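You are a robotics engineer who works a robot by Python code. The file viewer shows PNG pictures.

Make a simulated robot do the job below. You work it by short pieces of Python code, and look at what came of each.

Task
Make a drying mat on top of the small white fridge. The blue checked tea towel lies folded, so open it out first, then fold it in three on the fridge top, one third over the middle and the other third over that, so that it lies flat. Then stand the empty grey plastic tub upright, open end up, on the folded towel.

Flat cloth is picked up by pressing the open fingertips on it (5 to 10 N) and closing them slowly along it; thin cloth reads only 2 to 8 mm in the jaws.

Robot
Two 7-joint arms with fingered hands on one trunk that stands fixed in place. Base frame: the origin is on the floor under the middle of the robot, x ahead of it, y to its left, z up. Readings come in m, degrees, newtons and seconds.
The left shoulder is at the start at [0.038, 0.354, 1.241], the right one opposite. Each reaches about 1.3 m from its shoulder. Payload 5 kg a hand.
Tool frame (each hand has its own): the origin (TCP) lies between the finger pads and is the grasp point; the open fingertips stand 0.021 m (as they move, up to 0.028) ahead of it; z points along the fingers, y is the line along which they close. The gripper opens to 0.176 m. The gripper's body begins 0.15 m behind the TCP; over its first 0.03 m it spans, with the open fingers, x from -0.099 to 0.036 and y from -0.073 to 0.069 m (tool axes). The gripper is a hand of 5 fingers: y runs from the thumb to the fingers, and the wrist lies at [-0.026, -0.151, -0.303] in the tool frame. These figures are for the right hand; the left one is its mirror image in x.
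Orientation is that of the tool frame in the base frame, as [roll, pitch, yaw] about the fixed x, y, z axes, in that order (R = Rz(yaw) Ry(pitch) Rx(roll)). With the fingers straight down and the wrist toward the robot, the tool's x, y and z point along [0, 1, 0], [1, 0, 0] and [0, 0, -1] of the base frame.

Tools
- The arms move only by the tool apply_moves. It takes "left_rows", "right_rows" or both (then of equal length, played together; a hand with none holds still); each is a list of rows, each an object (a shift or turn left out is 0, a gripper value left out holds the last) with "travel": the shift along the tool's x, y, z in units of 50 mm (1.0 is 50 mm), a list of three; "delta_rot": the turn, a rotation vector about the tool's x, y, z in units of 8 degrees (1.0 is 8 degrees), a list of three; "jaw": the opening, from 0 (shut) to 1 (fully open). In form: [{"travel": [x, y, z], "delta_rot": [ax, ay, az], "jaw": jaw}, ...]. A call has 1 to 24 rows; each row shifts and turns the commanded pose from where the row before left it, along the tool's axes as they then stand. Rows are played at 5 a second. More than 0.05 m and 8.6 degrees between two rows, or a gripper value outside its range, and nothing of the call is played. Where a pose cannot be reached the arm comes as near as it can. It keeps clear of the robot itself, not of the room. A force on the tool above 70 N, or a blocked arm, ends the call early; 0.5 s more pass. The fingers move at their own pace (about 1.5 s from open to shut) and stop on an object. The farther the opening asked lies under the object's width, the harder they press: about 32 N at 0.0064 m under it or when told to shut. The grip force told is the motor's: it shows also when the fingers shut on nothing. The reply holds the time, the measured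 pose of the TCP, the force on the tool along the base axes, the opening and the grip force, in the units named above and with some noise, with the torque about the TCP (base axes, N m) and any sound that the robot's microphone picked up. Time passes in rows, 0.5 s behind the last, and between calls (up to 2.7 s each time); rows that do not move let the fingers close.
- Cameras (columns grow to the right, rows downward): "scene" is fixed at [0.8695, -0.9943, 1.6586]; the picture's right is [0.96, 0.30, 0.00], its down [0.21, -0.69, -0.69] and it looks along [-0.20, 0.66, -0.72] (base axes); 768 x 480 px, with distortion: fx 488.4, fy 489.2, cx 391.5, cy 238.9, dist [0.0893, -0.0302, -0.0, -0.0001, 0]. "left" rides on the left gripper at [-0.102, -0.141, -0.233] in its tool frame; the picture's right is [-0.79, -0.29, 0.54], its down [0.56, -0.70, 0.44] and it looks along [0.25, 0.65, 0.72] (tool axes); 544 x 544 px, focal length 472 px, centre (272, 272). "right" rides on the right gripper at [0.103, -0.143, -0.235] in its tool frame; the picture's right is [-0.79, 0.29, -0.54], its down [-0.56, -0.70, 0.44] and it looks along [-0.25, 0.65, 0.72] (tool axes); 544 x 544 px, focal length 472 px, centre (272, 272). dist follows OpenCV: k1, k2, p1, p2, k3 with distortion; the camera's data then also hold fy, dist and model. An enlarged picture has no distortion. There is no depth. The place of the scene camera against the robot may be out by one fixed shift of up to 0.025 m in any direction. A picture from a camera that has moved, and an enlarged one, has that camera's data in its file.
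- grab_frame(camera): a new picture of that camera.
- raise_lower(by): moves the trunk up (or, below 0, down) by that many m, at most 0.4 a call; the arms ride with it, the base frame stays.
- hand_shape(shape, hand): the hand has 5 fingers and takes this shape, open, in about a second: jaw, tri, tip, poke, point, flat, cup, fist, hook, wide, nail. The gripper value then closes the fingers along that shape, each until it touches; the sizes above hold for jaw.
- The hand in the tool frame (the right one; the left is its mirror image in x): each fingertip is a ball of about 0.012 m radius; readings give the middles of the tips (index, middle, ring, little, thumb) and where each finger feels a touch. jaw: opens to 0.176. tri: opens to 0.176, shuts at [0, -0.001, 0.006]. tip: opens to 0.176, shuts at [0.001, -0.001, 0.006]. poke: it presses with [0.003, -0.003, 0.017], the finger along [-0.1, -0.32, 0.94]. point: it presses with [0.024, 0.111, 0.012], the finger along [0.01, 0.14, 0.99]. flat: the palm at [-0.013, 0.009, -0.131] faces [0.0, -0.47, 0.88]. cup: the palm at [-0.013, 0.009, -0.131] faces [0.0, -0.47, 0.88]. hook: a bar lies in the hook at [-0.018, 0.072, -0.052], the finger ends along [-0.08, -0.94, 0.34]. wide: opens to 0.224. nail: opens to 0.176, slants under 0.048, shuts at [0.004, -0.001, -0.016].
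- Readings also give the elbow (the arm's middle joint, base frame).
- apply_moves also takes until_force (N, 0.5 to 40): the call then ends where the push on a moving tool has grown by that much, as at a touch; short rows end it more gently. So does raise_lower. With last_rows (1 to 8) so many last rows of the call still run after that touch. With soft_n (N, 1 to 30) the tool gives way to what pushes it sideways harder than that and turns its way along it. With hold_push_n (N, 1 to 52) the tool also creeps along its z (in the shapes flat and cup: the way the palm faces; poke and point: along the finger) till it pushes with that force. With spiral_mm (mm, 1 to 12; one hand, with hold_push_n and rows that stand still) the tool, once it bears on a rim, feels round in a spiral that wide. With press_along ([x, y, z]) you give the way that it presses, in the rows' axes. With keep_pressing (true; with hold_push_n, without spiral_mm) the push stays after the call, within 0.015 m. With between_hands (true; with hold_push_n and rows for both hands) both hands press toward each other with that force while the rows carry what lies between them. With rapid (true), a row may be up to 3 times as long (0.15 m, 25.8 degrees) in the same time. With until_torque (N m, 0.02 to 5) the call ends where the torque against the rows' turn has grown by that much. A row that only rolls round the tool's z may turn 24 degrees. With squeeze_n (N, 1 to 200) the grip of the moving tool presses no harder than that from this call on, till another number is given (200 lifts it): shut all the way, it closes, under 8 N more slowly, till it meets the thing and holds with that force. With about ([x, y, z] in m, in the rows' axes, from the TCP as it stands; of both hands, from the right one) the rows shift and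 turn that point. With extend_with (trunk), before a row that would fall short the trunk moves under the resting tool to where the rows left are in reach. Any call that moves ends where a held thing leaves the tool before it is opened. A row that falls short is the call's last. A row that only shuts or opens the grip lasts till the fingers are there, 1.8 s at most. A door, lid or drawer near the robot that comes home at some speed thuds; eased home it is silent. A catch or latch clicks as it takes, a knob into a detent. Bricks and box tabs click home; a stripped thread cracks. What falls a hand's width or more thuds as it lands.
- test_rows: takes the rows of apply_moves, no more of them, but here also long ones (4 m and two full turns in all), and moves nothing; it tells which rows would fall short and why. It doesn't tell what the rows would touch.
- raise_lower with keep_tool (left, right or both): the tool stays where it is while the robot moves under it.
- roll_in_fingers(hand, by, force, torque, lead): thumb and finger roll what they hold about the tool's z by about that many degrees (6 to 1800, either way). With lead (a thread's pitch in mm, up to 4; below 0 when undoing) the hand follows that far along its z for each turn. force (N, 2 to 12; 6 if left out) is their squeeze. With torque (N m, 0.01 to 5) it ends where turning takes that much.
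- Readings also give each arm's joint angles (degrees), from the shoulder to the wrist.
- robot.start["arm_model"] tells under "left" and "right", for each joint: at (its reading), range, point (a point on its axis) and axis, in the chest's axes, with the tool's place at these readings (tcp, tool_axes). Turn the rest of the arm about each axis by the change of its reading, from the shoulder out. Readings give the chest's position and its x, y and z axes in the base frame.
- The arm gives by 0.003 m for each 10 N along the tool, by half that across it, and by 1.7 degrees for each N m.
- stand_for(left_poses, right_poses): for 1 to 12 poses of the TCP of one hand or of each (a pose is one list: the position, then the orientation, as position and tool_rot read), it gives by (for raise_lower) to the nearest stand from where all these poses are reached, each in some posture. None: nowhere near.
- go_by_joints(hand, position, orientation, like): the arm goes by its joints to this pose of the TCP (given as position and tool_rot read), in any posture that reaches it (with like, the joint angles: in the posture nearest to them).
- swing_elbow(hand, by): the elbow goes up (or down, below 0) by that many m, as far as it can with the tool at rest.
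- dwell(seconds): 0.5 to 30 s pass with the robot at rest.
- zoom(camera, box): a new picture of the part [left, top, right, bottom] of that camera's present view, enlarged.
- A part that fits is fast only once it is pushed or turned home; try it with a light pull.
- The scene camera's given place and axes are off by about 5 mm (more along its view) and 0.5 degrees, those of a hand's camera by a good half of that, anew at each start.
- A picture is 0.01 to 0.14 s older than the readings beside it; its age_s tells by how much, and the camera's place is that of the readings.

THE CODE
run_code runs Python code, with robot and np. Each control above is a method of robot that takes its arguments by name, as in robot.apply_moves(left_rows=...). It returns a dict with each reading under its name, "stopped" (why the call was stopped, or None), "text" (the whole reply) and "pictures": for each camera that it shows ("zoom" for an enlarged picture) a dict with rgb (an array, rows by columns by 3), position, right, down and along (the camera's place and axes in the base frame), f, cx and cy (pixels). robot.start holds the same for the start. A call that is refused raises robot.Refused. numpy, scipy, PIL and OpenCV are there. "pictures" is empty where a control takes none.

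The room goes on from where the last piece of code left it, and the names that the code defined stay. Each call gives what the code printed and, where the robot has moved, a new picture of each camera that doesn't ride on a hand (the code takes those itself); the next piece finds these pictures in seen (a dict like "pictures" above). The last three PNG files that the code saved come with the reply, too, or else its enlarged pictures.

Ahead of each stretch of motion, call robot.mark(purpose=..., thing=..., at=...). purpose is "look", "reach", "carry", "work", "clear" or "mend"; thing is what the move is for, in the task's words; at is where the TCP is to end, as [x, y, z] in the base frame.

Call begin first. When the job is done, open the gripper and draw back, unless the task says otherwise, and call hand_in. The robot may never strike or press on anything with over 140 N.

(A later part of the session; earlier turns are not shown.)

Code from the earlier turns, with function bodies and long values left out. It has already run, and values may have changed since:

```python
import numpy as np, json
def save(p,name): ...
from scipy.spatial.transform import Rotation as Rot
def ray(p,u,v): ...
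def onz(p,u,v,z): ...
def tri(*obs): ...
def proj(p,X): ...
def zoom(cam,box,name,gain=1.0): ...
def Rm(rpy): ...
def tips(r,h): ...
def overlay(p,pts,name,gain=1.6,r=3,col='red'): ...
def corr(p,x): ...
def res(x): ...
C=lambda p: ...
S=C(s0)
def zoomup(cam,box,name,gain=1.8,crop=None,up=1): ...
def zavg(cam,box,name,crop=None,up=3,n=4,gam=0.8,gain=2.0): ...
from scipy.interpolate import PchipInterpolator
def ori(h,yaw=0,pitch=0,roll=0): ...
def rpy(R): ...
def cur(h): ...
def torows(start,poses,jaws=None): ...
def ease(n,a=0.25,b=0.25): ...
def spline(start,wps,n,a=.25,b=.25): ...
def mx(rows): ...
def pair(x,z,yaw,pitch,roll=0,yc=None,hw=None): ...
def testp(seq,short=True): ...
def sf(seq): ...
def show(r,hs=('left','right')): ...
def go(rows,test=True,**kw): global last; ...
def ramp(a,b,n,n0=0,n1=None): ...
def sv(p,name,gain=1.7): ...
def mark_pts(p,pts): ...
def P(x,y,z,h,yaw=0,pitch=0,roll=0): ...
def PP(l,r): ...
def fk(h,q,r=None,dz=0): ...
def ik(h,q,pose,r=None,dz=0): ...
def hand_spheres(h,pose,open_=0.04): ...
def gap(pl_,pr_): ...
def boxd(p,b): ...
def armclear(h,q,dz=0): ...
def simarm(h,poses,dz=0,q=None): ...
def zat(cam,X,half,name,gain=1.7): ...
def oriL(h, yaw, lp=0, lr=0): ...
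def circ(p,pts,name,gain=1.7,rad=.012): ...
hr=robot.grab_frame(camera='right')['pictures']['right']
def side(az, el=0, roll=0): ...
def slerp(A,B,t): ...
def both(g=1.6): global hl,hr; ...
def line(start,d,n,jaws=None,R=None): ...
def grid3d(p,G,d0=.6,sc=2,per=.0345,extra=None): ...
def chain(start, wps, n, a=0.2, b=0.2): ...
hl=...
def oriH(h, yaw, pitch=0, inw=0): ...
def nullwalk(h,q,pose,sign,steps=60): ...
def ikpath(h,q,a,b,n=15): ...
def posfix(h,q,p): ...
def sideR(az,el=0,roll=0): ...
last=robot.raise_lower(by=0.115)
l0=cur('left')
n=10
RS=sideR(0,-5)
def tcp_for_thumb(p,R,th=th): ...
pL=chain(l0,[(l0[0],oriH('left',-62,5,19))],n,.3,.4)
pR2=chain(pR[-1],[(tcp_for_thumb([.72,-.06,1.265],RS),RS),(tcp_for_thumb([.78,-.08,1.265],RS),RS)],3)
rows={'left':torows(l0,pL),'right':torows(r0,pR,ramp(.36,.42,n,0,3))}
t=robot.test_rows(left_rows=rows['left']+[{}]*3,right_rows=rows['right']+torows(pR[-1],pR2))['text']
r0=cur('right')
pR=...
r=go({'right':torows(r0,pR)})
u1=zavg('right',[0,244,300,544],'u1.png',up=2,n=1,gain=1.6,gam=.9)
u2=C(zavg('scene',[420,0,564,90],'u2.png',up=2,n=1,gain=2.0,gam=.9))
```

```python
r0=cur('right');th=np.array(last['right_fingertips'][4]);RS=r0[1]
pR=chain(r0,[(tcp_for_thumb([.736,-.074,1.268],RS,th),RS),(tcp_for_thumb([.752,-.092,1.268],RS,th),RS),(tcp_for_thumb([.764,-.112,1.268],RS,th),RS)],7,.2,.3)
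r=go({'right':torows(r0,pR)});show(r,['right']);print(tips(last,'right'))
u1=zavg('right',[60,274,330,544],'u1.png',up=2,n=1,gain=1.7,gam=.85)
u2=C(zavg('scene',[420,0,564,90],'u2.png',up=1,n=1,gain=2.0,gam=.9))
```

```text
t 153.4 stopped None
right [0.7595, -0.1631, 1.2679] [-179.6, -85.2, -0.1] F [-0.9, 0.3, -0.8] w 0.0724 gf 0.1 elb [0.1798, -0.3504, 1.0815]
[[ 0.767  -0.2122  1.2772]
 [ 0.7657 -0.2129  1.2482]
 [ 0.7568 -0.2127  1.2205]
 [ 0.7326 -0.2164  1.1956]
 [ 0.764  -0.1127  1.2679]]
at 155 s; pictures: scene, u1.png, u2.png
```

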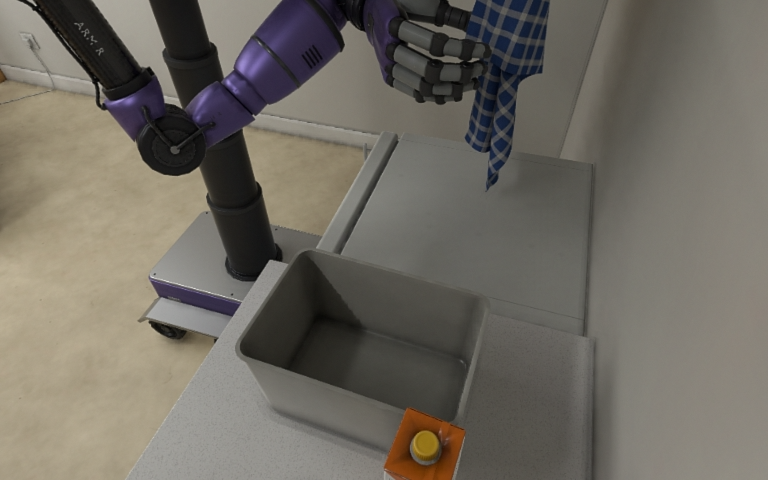

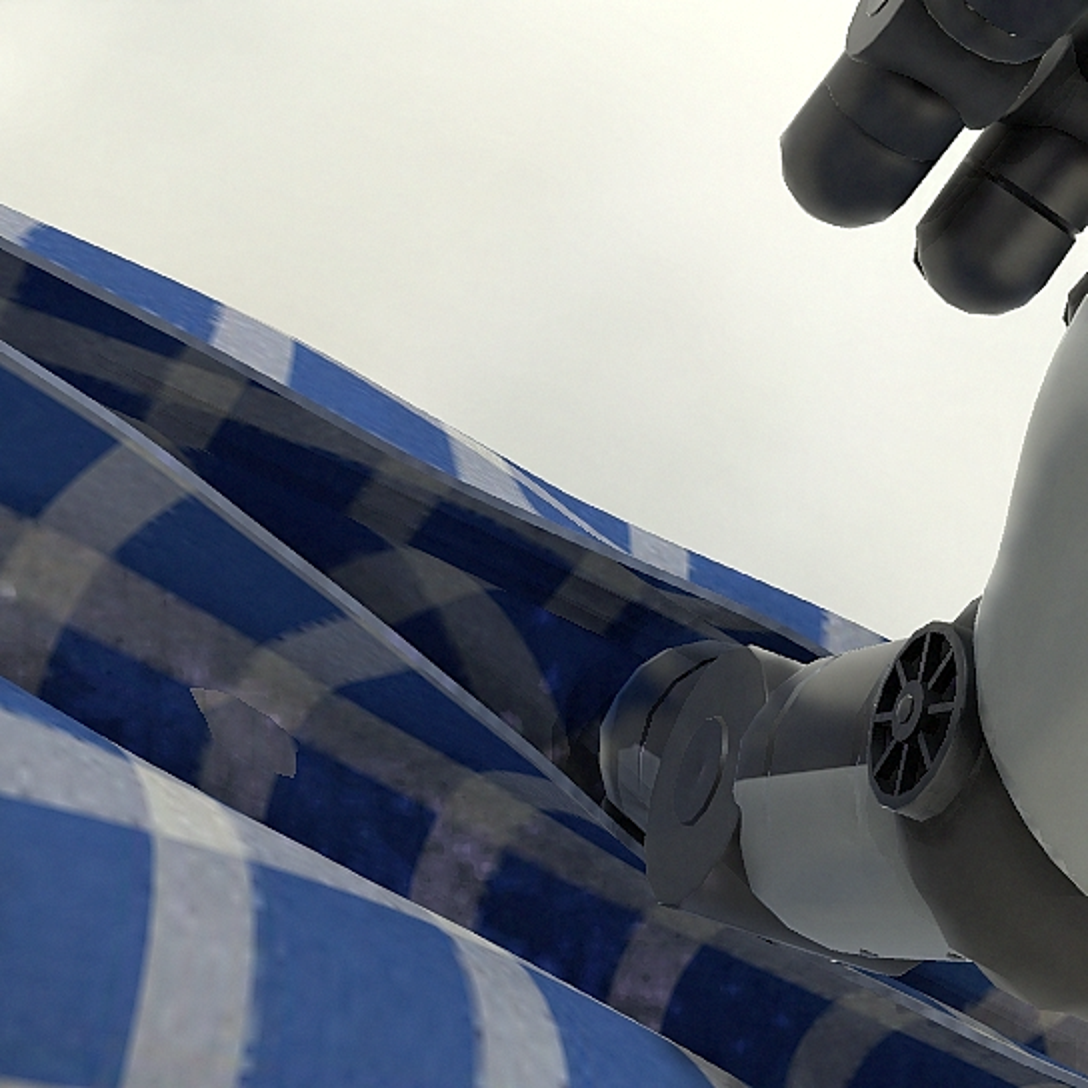

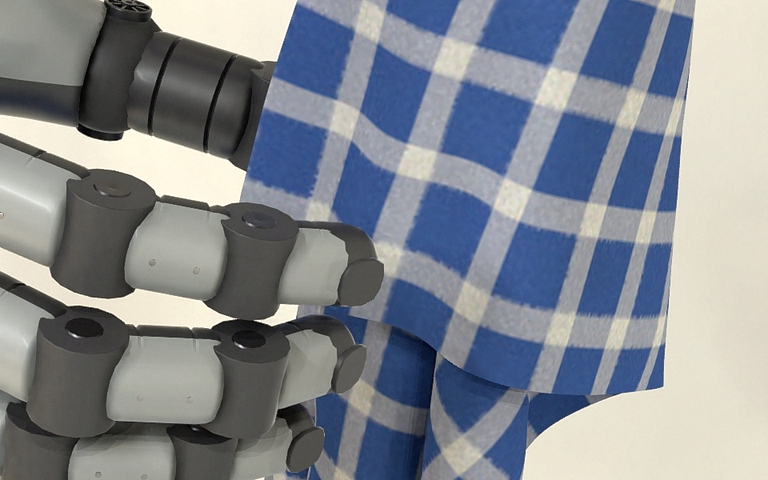

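```python
robot.mark(purpose='work',thing='grip the second corner of the tea towel',at=[.76,-.135,1.268])
rows=[{'travel':[0,-.1,0],'jaw':j} for j in ramp(.42,0,5)]+[{'jaw':0}]*3
r=go({'right':rows},squeeze_n=30);show(r);print(r['right_fingertips'])
u1=zavg('right',[60,274,330,544],'u1.png',up=1,n=1,gain=1.7,gam=.85)
u2=C(zavg('scene',[420,0,564,90],'u2.png',up=1,n=1,gain=2.0,gam=.9))
```

```text
t 157.5 stopped None
left [0.7925, -0.0801, 1.6343] [174.4, 18.8, 150.1] F [-0.3, -0.4, -0.7] w 0.0 gf 30.3 elb [0.419, 0.2532, 1.8435]
right [0.7598, -0.1396, 1.2671] [-179.6, -85.2, -0.2] F [0.0, -0.6, -0.4] w 0.0 gf 15.0 elb [0.1883, -0.3316, 1.0866]
[[0.009, 0.0078, 0.0077], [-0.0193, 0.0054, 0.0072], [-0.0473, 0.0058, 0.0009], [-0.0742, 0.0097, -0.0208], [0.0002, -0.015, 0.0057]]
at 158 s; pictures: scene, u1.png, u2.png
```

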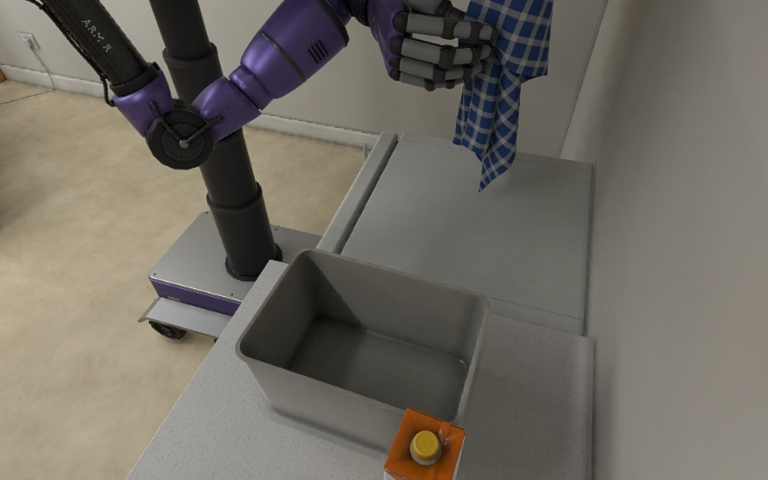

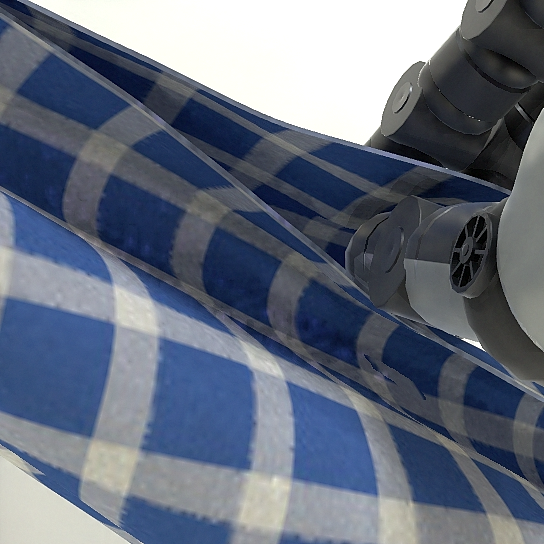

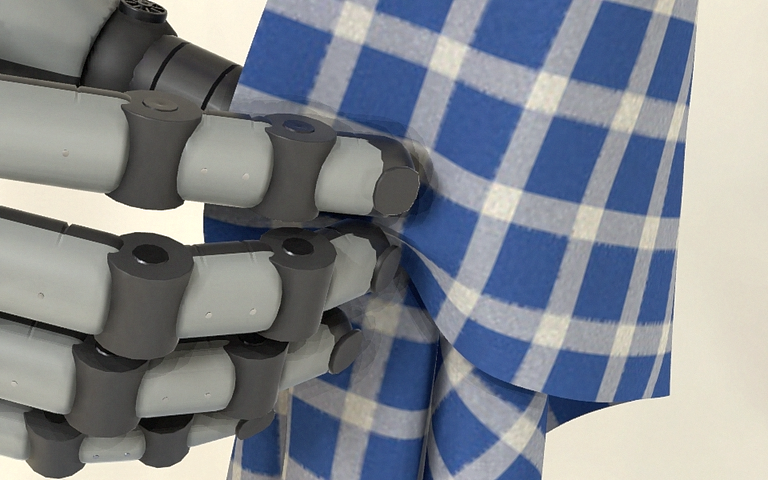

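```python
def oriW(h,pitch,inw=0,yaw=0):
    # in-plane lean first, then the whole sheet pitched about the base y axis
    return Rot.from_euler('y',-pitch,degrees=True).as_matrix()@oriH(h,yaw,0,inw)
HW=.19
def two(x,z,pitch,il=30,ir=5,hw=None,yc=-.133):
    hw=HW if hw is None else hw
    return {'left':(np.array([x,yc+hw,z]),oriW('left',pitch,il)),'right':(np.array([x,yc-hw,z]),oriW('right',pitch,ir))}
def chain2(wps,n,a=.2,b=.2,start=None):
    st_={h:cur(h) for h in('left','right')} if start is None else start
    seq=[st_]+wps;d=[0]
    for i in range(1,len(seq)):
        d.append(d[-1]+max([1e-5]+[max(np.linalg.norm(seq[i][h][0]-seq[i-1][h][0]),.3*Rot.from_matrix(seq[i][h][1]@seq[i-1][h][1].T).magnitude()) for h in st_]))
    d=np.array(d)/d[-1];from scipy.spatial.transform import Slerp
    out={}
    for h in st_:
        fp=PchipInterpolator(d,np.array([s[h][0] for s in seq]));sl=Slerp(d,Rot.from_matrix(np.array([s[h][1] for s in seq])))
        out[h]=[(fp(t),sl(t).as_matrix()) for t in np.clip(ease(n,a,b),0,1)]
    return out
def rows2(pp,jl=None,jr=None): return {'left':torows(cur('left'),pp['left'],jl),'right':torows(cur('right'),pp['right'],jr)}
A=two(.88,1.54,30,hw=.186)
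l0=cur('left');r0=cur('right')
mid={'left':(np.array([.83,-.01,1.61]),slerp(l0[1],A['left'][1],.5)),'right':(np.array([.81,-.285,1.38]),slerp(r0[1],A['right'][1],.5))}
pp=chain2([mid,A],20)
print([round(float(np.linalg.norm(a[0]-b[0])),3) for a,b in zip(pp['left'],pp['right'])]);print(min(gap(a,b) for a,b in zip(pp['left'],pp['right'])))
rows=rows2(pp);print(mx(rows['left']),mx(rows['right']))
rest=[two(.98,1.50,40),two(.8,1.3,20),two(.6,1.1,0),two(.385,.89,-25),two(.5,1.05,-15),two(.74,.9,0)]
for h in('left','right'): simarm(h,pp[h]+chain2(rest,40,start=A)[h])
testp([{h:pp[h][i] for h in pp} for i in range(1,20,2)]+rest)
```

```text
[0.373, 0.371, 0.368, 0.365, 0.362, 0.361, 0.361, 0.361, 0.36, 0.359, 0.357, 0.356, 0.355, 0.355, 0.357, 0.36, 0.365, 0.368, 0.371, 0.372]
0.1949974550095548
(np.float64(0.29), np.float64(0.55)) (np.float64(0.53), np.float64(0.78))
left q [  70.   32. -112.   94.   13.  -33.  122.] err 0.0 elbow [0.4323 0.5927 1.3904] {'tub': 0.567, 'counter': 0.487, 'wall': -0.005, 'carton': 0.78}
right q [ 30.  43. -52. 101.  24. -60.  53.] err 0.0 elbow [ 0.2389 -0.6746  1.2375] {'tub': 0.09, 'counter': 0.035, 'wall': 0.009, 'carton': 0.323}
every row is in reach
at 162 s; pictures: scene
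```

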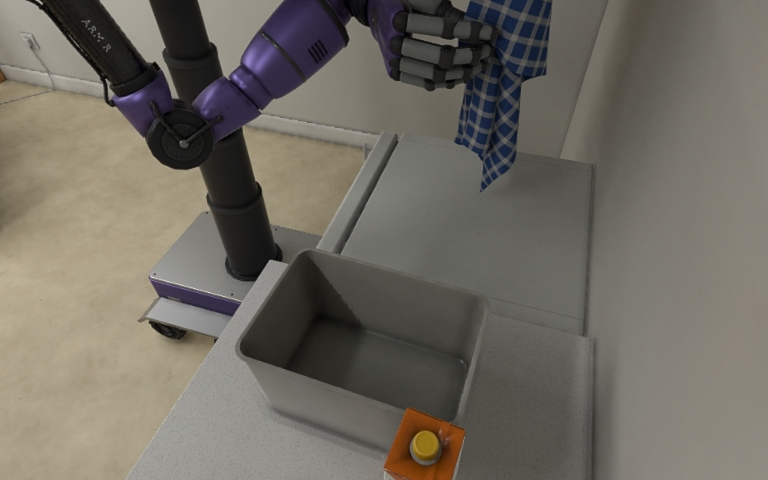

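```python
robot.mark(purpose='work',thing='open out the tea towel',at=[.88,-.319,1.54])
r=go(rows);show(r);print(r['left_joint angles'],r['right_joint angles'])
both()
```

```text
t 166.6 stopped None
left [0.8776, 0.0529, 1.5394] [146.4, 26.0, 74.2] F [-1.4, 0.1, 0.3] w 0.0 gf 30.2 elb [0.3966, 0.6407, 1.7143]
right [0.879, -0.3173, 1.538] [149.9, -4.1, 92.7] F [0.3, 0.7, 0.0] w 0.0 gf 30.3 elb [0.3868, -0.6786, 1.4392]
[113.8, 39.3, -103.6, 110.9, 36.7, -44.9, 106.6] [68.0, 42.7, -38.4, 114.7, 35.1, -82.6, 46.9]
at 168 s; pictures: scene, hr.png, hl.png
```

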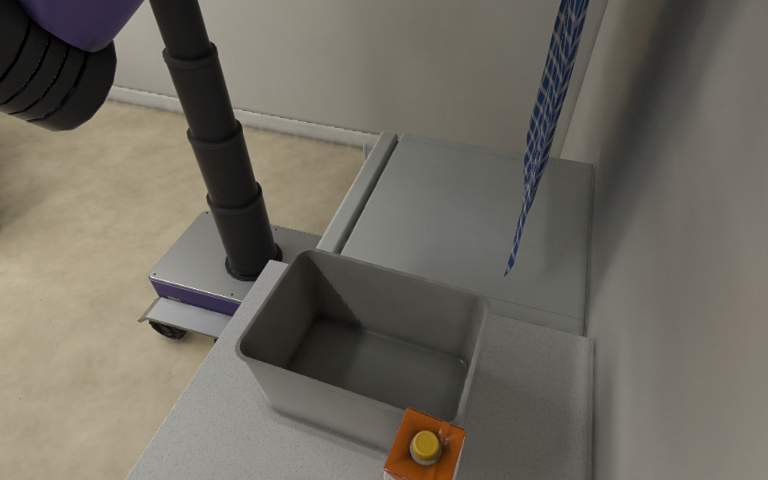

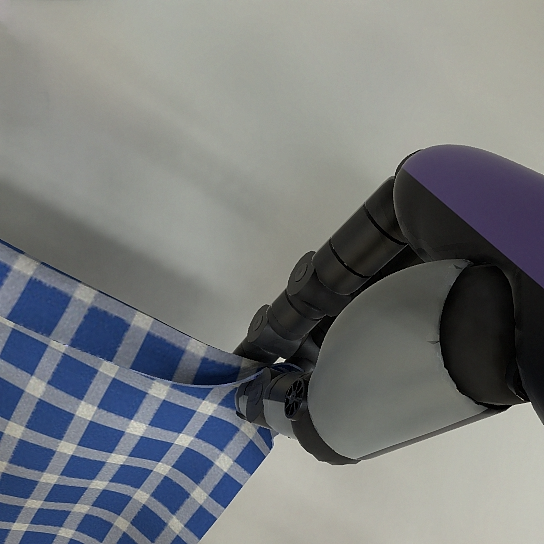

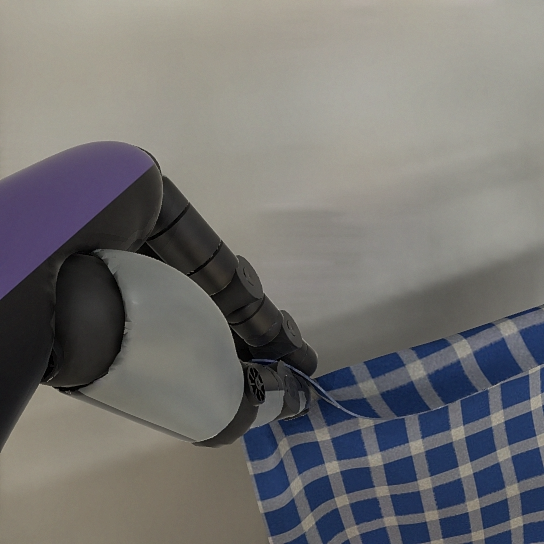

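```python
v1=C(zavg('scene',[380,130,652,300],'v1.png',up=1,n=1,gain=1.9,gam=.9))
v2=zavg('left',[230,290,484,544],'v2.png',up=1,n=1,gain=1.9,gam=.9)
v3=zavg('right',[60,290,314,544],'v3.png',up=1,n=1,gain=1.7,gam=.9)
for z in(.91,.93,.95): print(z,onz(S,505,276,z),onz(S,525,160,z))
```

```text
0.91 [ 0.883  -0.3556  0.91  ] [0.8754 0.0252 0.91  ]
0.93 [ 0.8825 -0.373   0.93  ] [ 0.875  -0.0025  0.93  ]
0.95 [ 0.8819 -0.3904  0.95  ] [ 0.8747 -0.0302  0.95  ]
at 172 s; pictures: v1.png, v2.png, v3.png
```

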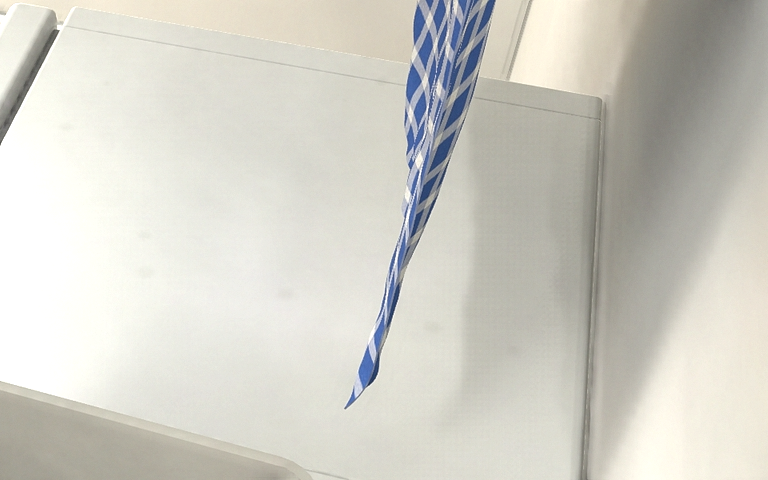

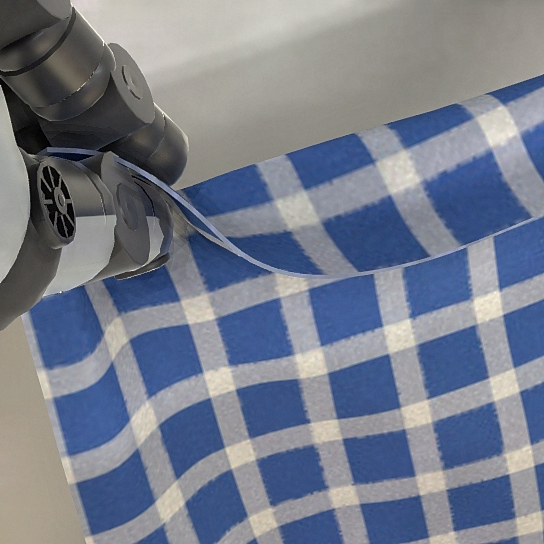

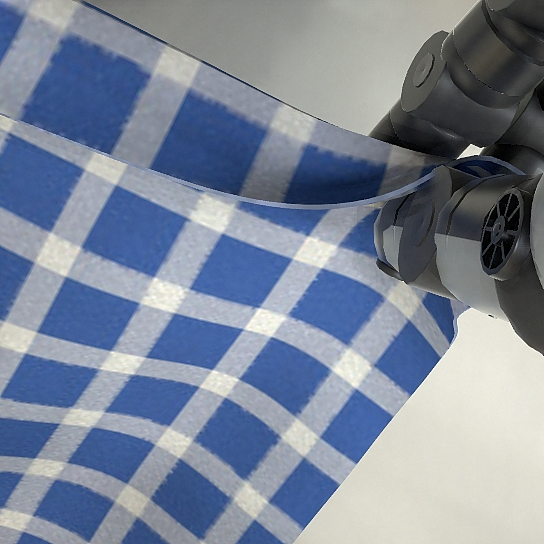

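```python
import inspect
show(last,['left','right'])
from PIL import Image
p=robot.grab_frame(camera='scene')
Image.fromarray(p['pictures']['scene']['rgb']).save('sc.png')
both()
```

```text
t 166.6 stopped None
left [0.8776, 0.0529, 1.5394] [146.4, 26.0, 74.2] F [-1.4, 0.1, 0.3] w 0.0 gf 30.2 elb [0.3966, 0.6407, 1.7143]
right [0.879, -0.3173, 1.538] [149.9, -4.1, 92.7] F [0.3, 0.7, 0.0] w 0.0 gf 30.3 elb [0.3868, -0.6786, 1.4392]
at 176 s; pictures: sc.png, hr.png, hl.png
```

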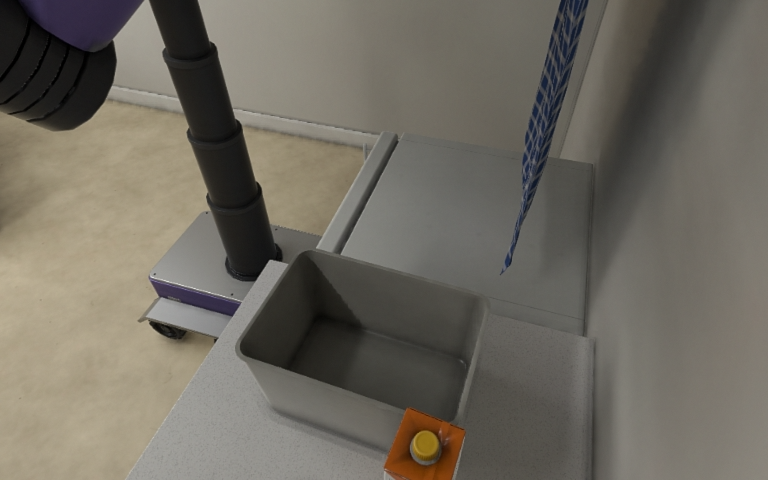

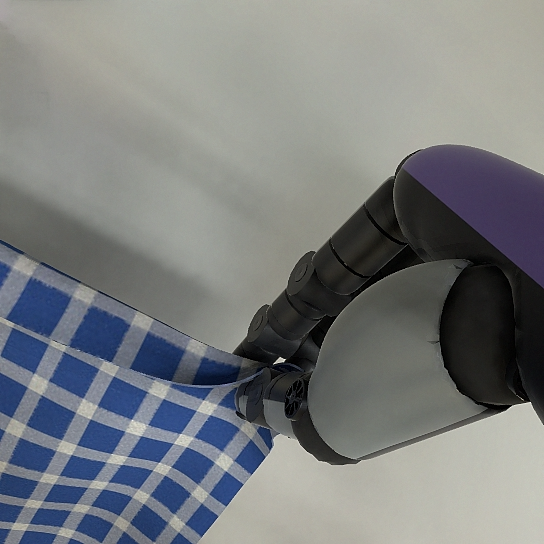

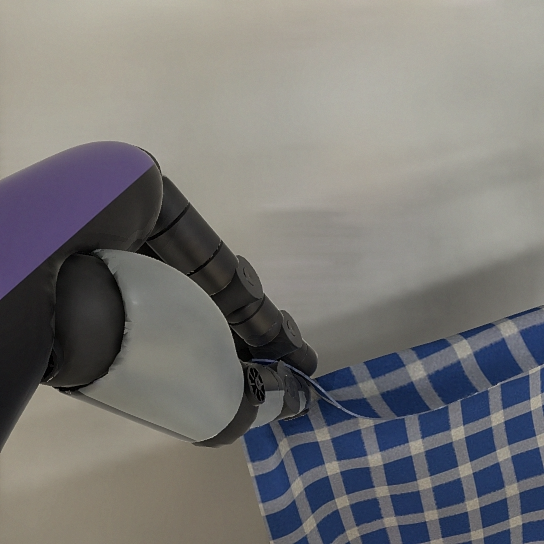

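```python
w1=two(.975,1.505,40,il=38,ir=12,hw=.190)
print(gap(w1['left'],w1['right']))
pp=chain2([w1],12,.4,.4)
for h in pp: print(h,simarm(h,pp[h],0))
rw=rows2(pp);print(mx(rw['left']),mx(rw['right']))
robot.mark(purpose='carry',thing='blue checked tea towel',at=[.975,.057,1.505])
go(rw);show(last)
both()
z=zat('scene',[.97,-.133,.9],110,'z1.png')
```

```text
0.32233848374423846
left q [ 96.  38. -96.  96.  11. -28. 114.] err 0.0001 elbow [0.4387 0.633  1.5972] {'tub': 0.702, 'counter': 0.749, 'wall': -0.005, 'carton': 0.863}
left [ 96.1325  37.9796 -95.9559  95.8819  11.1593 -28.004  113.6816]
right q [ 59.  41. -37. 103.  29. -57.  45.] err 0.0 elbow [ 0.3757 -0.6654  1.3836] {'tub': 0.27, 'counter': 0.394, 'wall': 0.01, 'carton': 0.381}
right [ 59.4953  41.1572 -37.2556 103.1647  28.6779 -57.3209  44.684 ]
(np.float64(0.28), np.float64(0.22)) (np.float64(0.28), np.float64(0.21))
t 178.9 stopped None
left [0.9751, 0.0555, 1.5036] [133.5, 27.9, 63.3] F [0.2, -1.4, 0.5] w 0.0 gf 30.7 elb [0.4305, 0.6394, 1.6018]
right [0.9767, -0.3229, 1.5066] [139.6, -9.2, 97.7] F [-0.2, 2.3, -0.4] w 0.0 gf 29.8 elb [0.3675, -0.6711, 1.3849]
at 181 s; pictures: scene, hr.png, hl.png, z1.png
```

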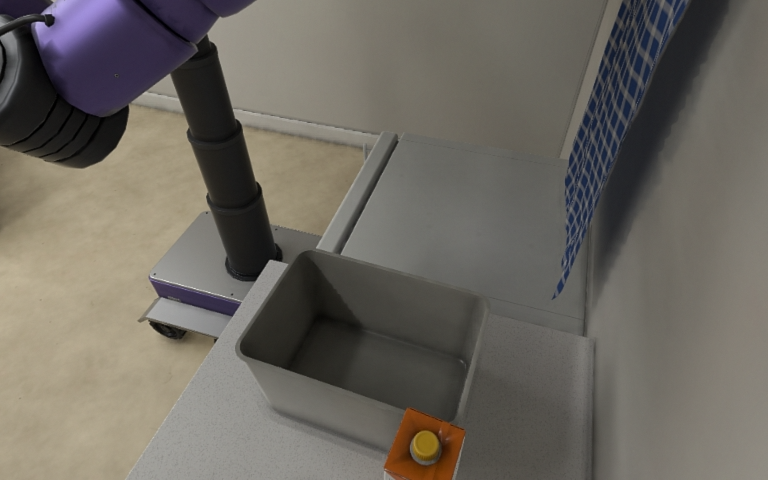

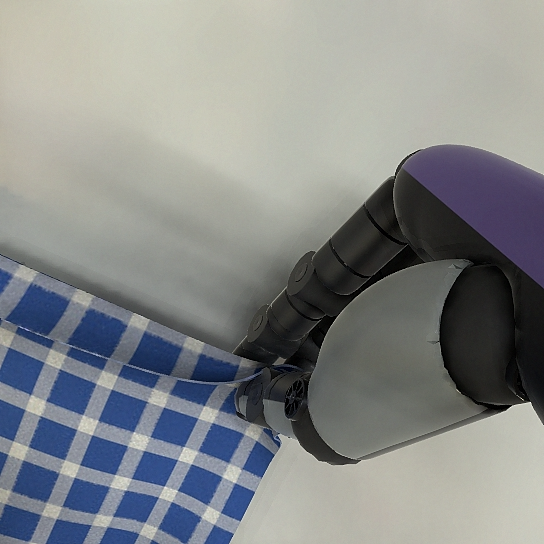

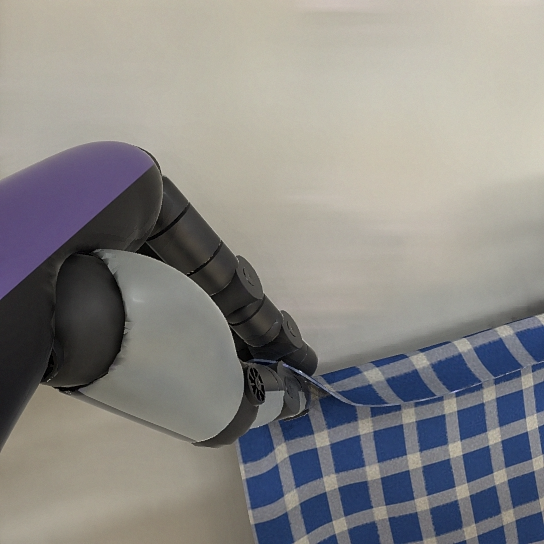

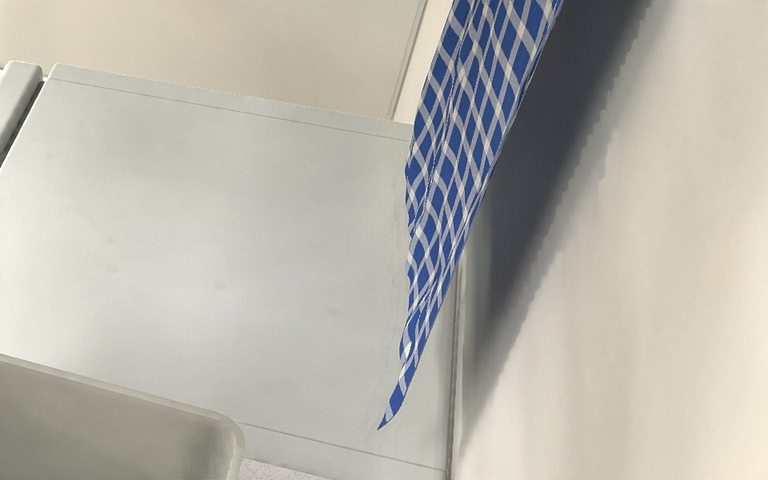

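```python
def ony(p,uv,y):
    d=ray(p,*uv) if ray.__code__.co_argcount==3 else ray(p,uv)
    o=np.array(p['position']);return o+d*(y-o[1])/d[1]
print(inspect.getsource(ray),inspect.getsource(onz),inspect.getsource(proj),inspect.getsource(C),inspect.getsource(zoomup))
for uv in [(378,429),(397,410),(412,370),(435,320),(480,200)]:
    try: print(uv,ony(z,uv,-.365))
    except Exception as e: print(e)
z2=zavg('scene',[500,170,708,300],'z2.png',up=1,gain=1.8)
zl=zavg('left',[0,300,244,544],'z3.png',up=1,gain=1.8)
```

```text
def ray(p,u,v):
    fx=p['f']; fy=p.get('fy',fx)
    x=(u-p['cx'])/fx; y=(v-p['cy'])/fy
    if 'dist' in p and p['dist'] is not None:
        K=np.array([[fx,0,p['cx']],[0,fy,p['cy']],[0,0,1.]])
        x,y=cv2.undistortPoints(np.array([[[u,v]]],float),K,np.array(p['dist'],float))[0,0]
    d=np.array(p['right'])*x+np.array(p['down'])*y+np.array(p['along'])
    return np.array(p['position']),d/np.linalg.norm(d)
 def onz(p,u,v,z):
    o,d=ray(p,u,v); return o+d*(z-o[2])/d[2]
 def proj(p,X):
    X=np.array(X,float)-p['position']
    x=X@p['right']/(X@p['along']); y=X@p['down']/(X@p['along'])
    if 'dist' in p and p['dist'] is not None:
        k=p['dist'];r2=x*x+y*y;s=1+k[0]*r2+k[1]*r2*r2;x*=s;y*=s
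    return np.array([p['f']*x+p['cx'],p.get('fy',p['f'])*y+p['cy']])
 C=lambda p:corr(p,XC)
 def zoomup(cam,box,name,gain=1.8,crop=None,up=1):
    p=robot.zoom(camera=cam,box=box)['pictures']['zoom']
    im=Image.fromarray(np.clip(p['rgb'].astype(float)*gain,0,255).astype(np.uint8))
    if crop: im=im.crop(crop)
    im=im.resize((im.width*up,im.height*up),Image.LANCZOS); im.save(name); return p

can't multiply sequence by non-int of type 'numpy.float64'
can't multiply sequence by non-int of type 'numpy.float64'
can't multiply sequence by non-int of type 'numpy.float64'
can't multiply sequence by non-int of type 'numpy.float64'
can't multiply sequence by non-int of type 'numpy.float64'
at 181 s; pictures: z2.png, z3.png
```

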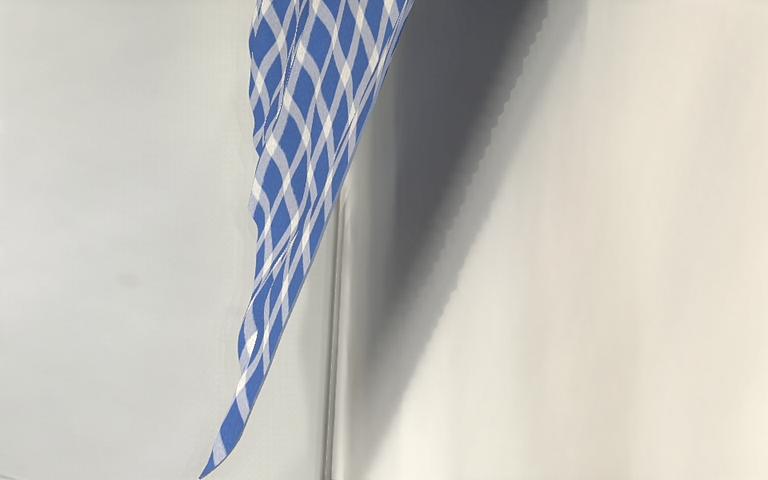

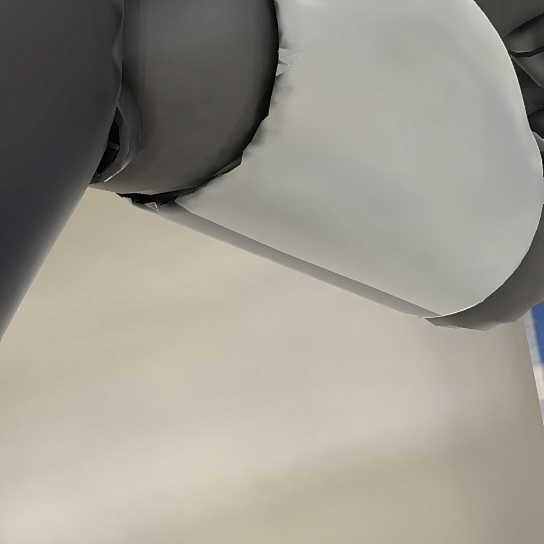

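```python
def ony(p,uv,y):
    o,d=ray(p,*uv);return o+d*(y-o[1])/d[1]
for uv in [(378,429),(397,410),(412,370),(435,320),(480,200),(540,40)]:
    print(uv,ony(z,uv,-.365))
for uv in [(378,429),(400,350),(408,265),(406,175)]:
    print(uv,onz(z,*uv,.885))
```

```text
(378, 429) [ 0.9778 -0.365   0.882 ]
(397, 410) [ 0.9871 -0.365   0.9127]
(412, 370) [ 0.9869 -0.365   0.9661]
(435, 320) [ 0.9896 -0.365   1.0279]
(480, 200) [ 0.9888 -0.365   1.1517]
(540, 40) [ 0.9879 -0.365   1.2809]
(378, 429) [ 0.9774 -0.3675  0.885 ]
(400, 350) [ 0.9894 -0.268   0.885 ]
(408, 265) [ 0.9891 -0.1495  0.885 ]
(406, 175) [ 0.9778 -0.0054  0.885 ]
at 181 s; pictures: none, as the robot has not moved
```

```python
K=dict(il=38,ir=12,hw=.190)
wps=[two(.970,1.484,40,**K),two(.940,1.462,38,**K),two(.918,1.40,33,**K)]
pp=chain2(wps,20,.15,.2)
rw=rows2(pp);print(mx(rw['left']),mx(rw['right']))
robot.mark(purpose='work',thing='blue checked tea towel',at=[.918,.057,1.40])
go(rw);show(last)
z=zavg('scene',[470,150,710,300],'z1.png',up=1,gain=1.8)
z2=zavg('scene',[480,230,640,330],'z2.png',up=1,gain=1.8)
```

```text
(np.float64(0.17), np.float64(0.07)) (np.float64(0.17), np.float64(0.07))
t 185.2 stopped None
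left [0.9181, 0.0572, 1.4014] [140.1, 31.1, 66.6] F [0.4, -3.1, -0.3] w 0.0 gf 29.8 elb [0.4164, 0.6624, 1.558]
right [0.9178, -0.3216, 1.3992] [146.3, -10.3, 96.4] F [0.2, 2.4, -0.4] w 0.0 gf 30.3 elb [0.3208, -0.6968, 1.3473]
at 186 s; pictures: scene, z1.png, z2.png
```

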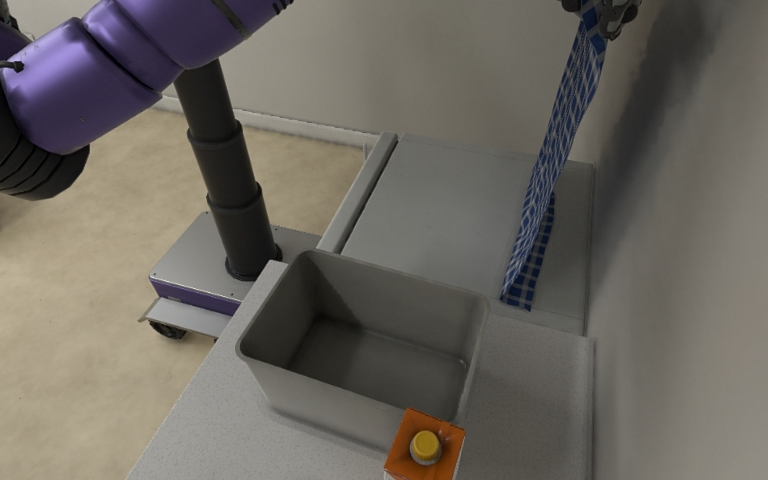

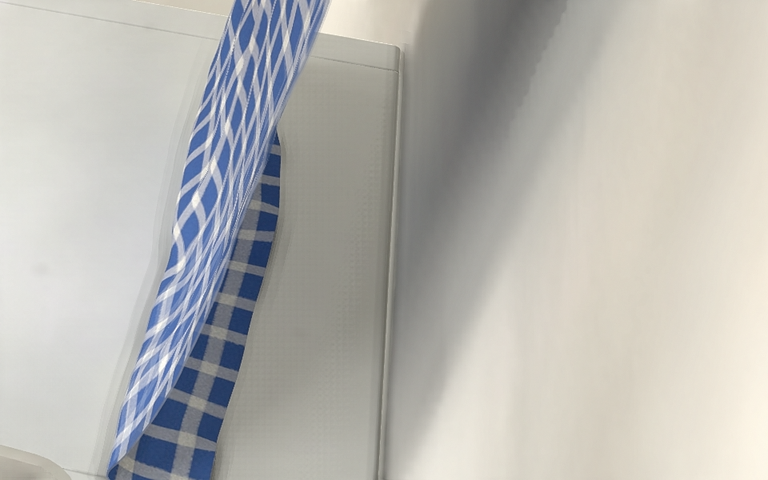

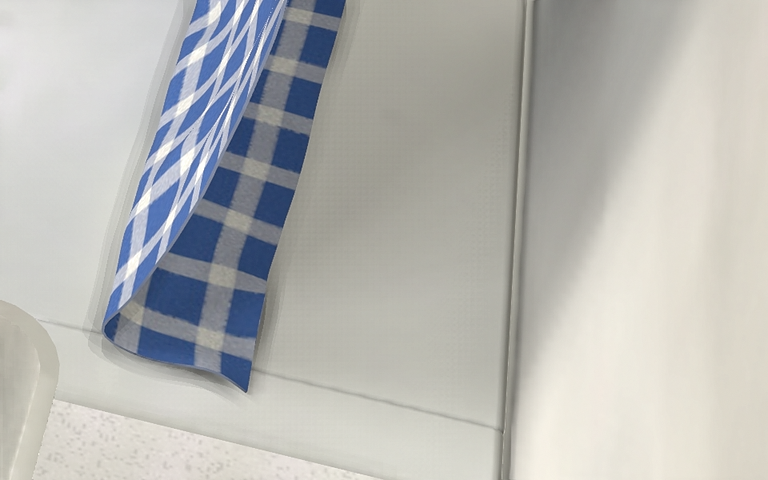

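```python
zc=C(z);z2c=C(z2)
for uv in [(248,392),(266,290),(300,170),(345,5),(105,330)]: print(uv,onz(z2c,*uv,.854))
for uv in [(214,470),(250,330),(277,230),(280,150),(276,135),(176,232),(190,130)]: print(uv,onz(zc,*uv,.854))
for uv in [(120,305),(150,150),(200,10)]: print(uv,ony(z2c,uv,-.365))
for uv in [(505,430),(528,10)]: print('fridge back',uv,onz(z2c,*uv,.851))
both()
```

```text
(248, 392) [ 0.9442 -0.383   0.854 ]
(266, 290) [ 0.9456 -0.3279  0.854 ]
(300, 170) [ 0.9527 -0.2559  0.854 ]
(345, 5) [ 0.9629 -0.1455  0.854 ]
(105, 330) [ 0.8838 -0.3685  0.854 ]
(214, 470) [ 0.9462 -0.3451  0.854 ]
(250, 330) [ 0.9567 -0.2183  0.854 ]
(277, 230) [ 0.9662 -0.1139  0.854 ]
(280, 150) [ 0.9612 -0.0244  0.854 ]
(276, 135) [ 0.9569 -0.0076  0.854 ]
(176, 232) [ 0.8969 -0.1367  0.854 ]
(190, 130) [ 0.8933 -0.0203  0.854 ]
(120, 305) [ 0.8874 -0.365   0.868 ]
(150, 150) [ 0.8843 -0.365   0.9642]
(200, 10) [ 0.8897 -0.365   1.0423]
fridge back (505, 430) [ 1.0453 -0.3695  0.851 ]
fridge back (528, 10) [ 1.0459 -0.121   0.851 ]
at 186 s; pictures: hr.png, hl.png
```

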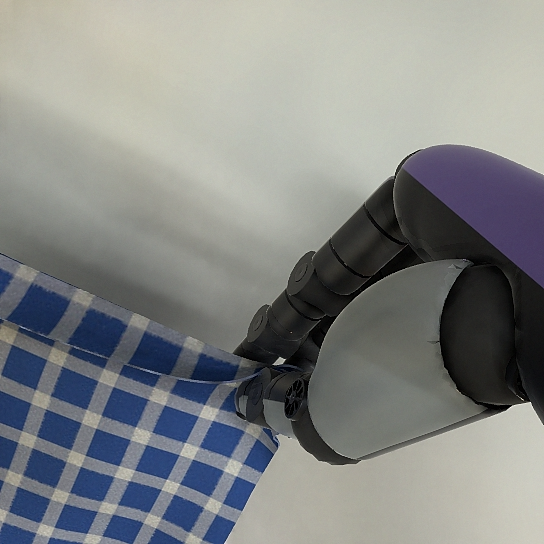

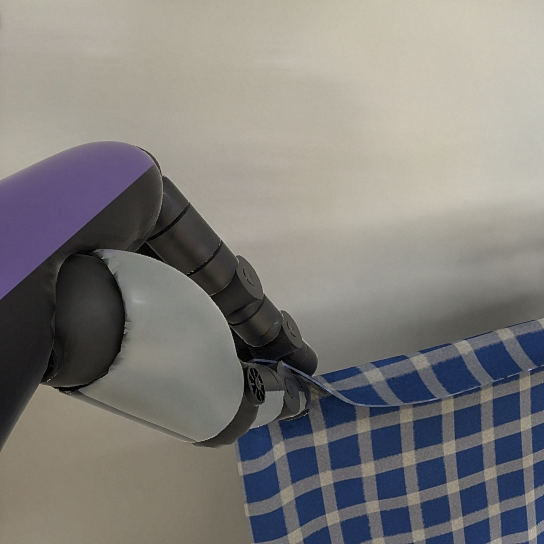

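```python
K=dict(il=38,ir=12,hw=.190,yc=-.130)
wps=[two(.79,1.355,26,**K),two(.62,1.205,10,**K),two(.475,1.055,-10,**K),two(.392,.955,-20,**K),two(.355,.897,-25,**K)]
pp=chain2(wps,24,.15,.3)
rw=rows2(pp);print(mx(rw['left']),mx(rw['right']))
print(robot.test_rows(left_rows=rw['left'],right_rows=rw['right'])['text'])
for h in pp: simarm(h,pp[h],0)
print(min(gap(a,b) for a,b in zip(pp['left'],pp['right'])))
```

```text
(np.float64(0.85), np.float64(0.49)) (np.float64(0.85), np.float64(0.49))
every row is in reach
left fingertips at the last pose, as now bent (base frame): [[0.356, 0.047, 0.898], [0.351, 0.071, 0.88], [0.344, 0.097, 0.869], [0.348, 0.131, 0.869], [0.338, 0.06, 0.897]]
right fingertips at the last pose, as now bent (base frame): [[0.36, -0.309, 0.889], [0.354, -0.34, 0.886], [0.355, -0.369, 0.886], [0.366, -0.399, 0.899], [0.342, -0.322, 0.898]]
left q [  58.   46. -115.  127.   13.  -44.  131.] err 0.0 elbow [0.328  0.6913 1.3452] {'tub': 0.571, 'counter': 0.491, 'wall': 0.056, 'carton': 0.811}
right q [  9.  63. -49. 132.  38. -68.  67.] err 0.0 elbow [ 0.0855 -0.7845  1.3076] {'tub': 0.105, 'counter': 0.028, 'wall': 0.07, 'carton': 0.368}
0.32177303458818163
at 186 s; pictures: scene
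```

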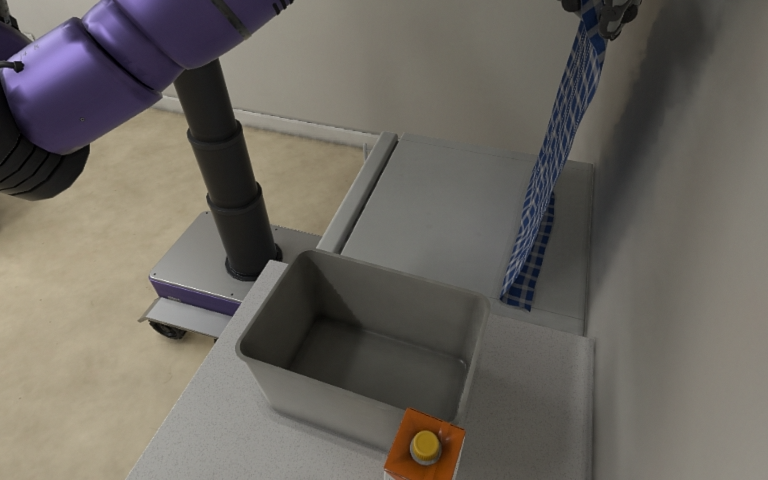

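```python
wps=[two(.80,1.355,26,**K),two(.63,1.205,10,**K),two(.485,1.055,-10,**K),two(.41,.965,-19,**K)]
pp=chain2(wps,24,.2,.3)
rw=rows2(pp);print(mx(rw['left']),mx(rw['right']))
robot.mark(purpose='work',thing='blue checked tea towel',at=[.41,.06,.965])
go(rw);show(last)
z=zavg('scene',[290,110,630,322],'z1.png',up=1,gain=1.8)
both()
```

```text
(np.float64(0.77), np.float64(0.45)) (np.float64(0.77), np.float64(0.45))
t 191.0 stopped None
left [0.4072, 0.0585, 0.9669] [-156.2, 35.8, 105.0] F [-0.2, -2.0, 0.3] w 0.0 gf 29.6 elb [0.3327, 0.702, 1.3788]
right [0.4092, -0.3202, 0.9666] [-160.6, -11.4, 86.1] F [-0.1, 1.9, -0.6] w 0.0 gf 29.9 elb [0.0924, -0.7972, 1.3341]
at 191 s; pictures: scene, z1.png, hr.png, hl.png
```

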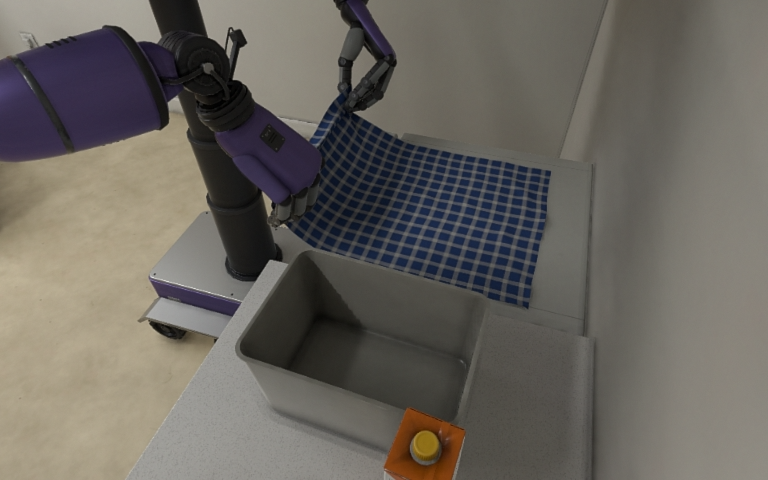

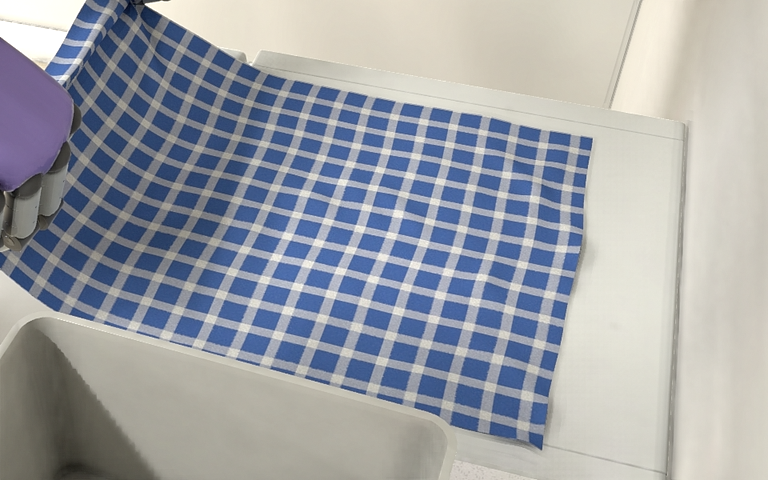

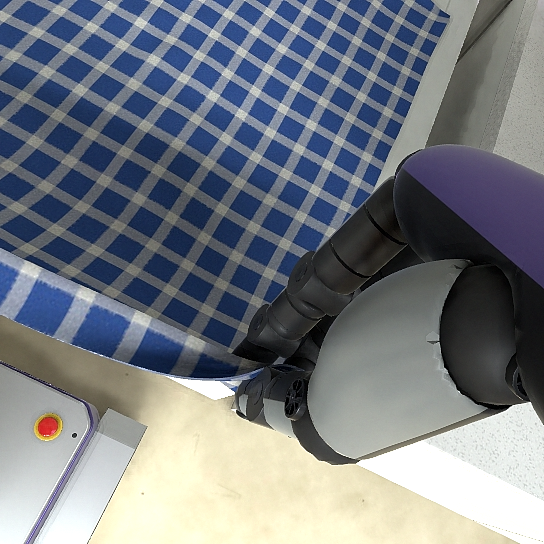

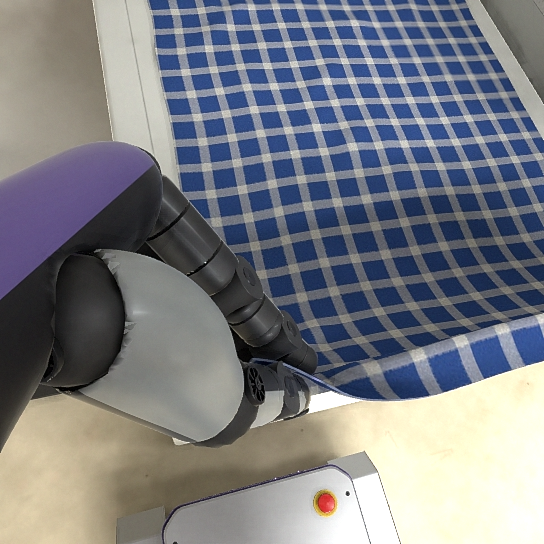

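```python
zc=C(z)
for uv in [(543,448),(552,400),(565,325),(584,245),(585,190),(594,137),(500,119),(400,102),(300,82),(265,73),(450,428),(300,385),(150,337)]: print(uv,onz(zc,*uv,.854))
for uv in [(447,16),(400,125),(370,190)]: print('R',uv,onz(hr,*uv,.854))
for uv in [(150,10),(163,95),(178,180),(470,8),(540,130)]: print('L',uv,onz(hl,*uv,.854))
za=zavg('left',[230,280,494,544],'z2.png',up=1,gain=1.6,n=2)
zb=zavg('right',[0,200,320,520],'z3.png',up=1,gain=1.6,n=2)
zz=zavg('scene',[240,70,480,220],'z1.png',up=1,gain=1.8,n=2)
```

```text
(543, 448) [ 0.9406 -0.3752  0.854 ]
(552, 400) [ 0.9423 -0.3194  0.854 ]
(565, 325) [ 0.9442 -0.2237  0.854 ]
(584, 245) [ 0.9516 -0.1061  0.854 ]
(585, 190) [ 0.9449 -0.0187  0.854 ]
(594, 137) [0.9464 0.0771 0.854 ]
(500, 119) [0.84   0.0803 0.854 ]
(400, 102) [0.7228 0.0798 0.854 ]
(300, 82) [0.5994 0.0851 0.854 ]
(265, 73) [0.5538 0.091  0.854 ]
(450, 428) [ 0.8598 -0.3771  0.854 ]
(300, 385) [ 0.7205 -0.3683  0.854 ]
(150, 337) [ 0.5685 -0.3528  0.854 ]
R (447, 16) [ 0.9317 -0.3752  0.854 ]
R (400, 125) [ 0.7411 -0.3712  0.854 ]
R (370, 190) [ 0.6467 -0.3673  0.854 ]
L (150, 10) [0.888 0.074 0.854]
L (163, 95) [0.7518 0.0797 0.854 ]
L (178, 180) [0.639  0.0825 0.854 ]
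L (470, 8) [ 0.8743 -0.3677  0.854 ]
L (540, 130) [ 0.6522 -0.3626  0.854 ]
at 191 s; pictures: z2.png, z3.png, z1.png
```

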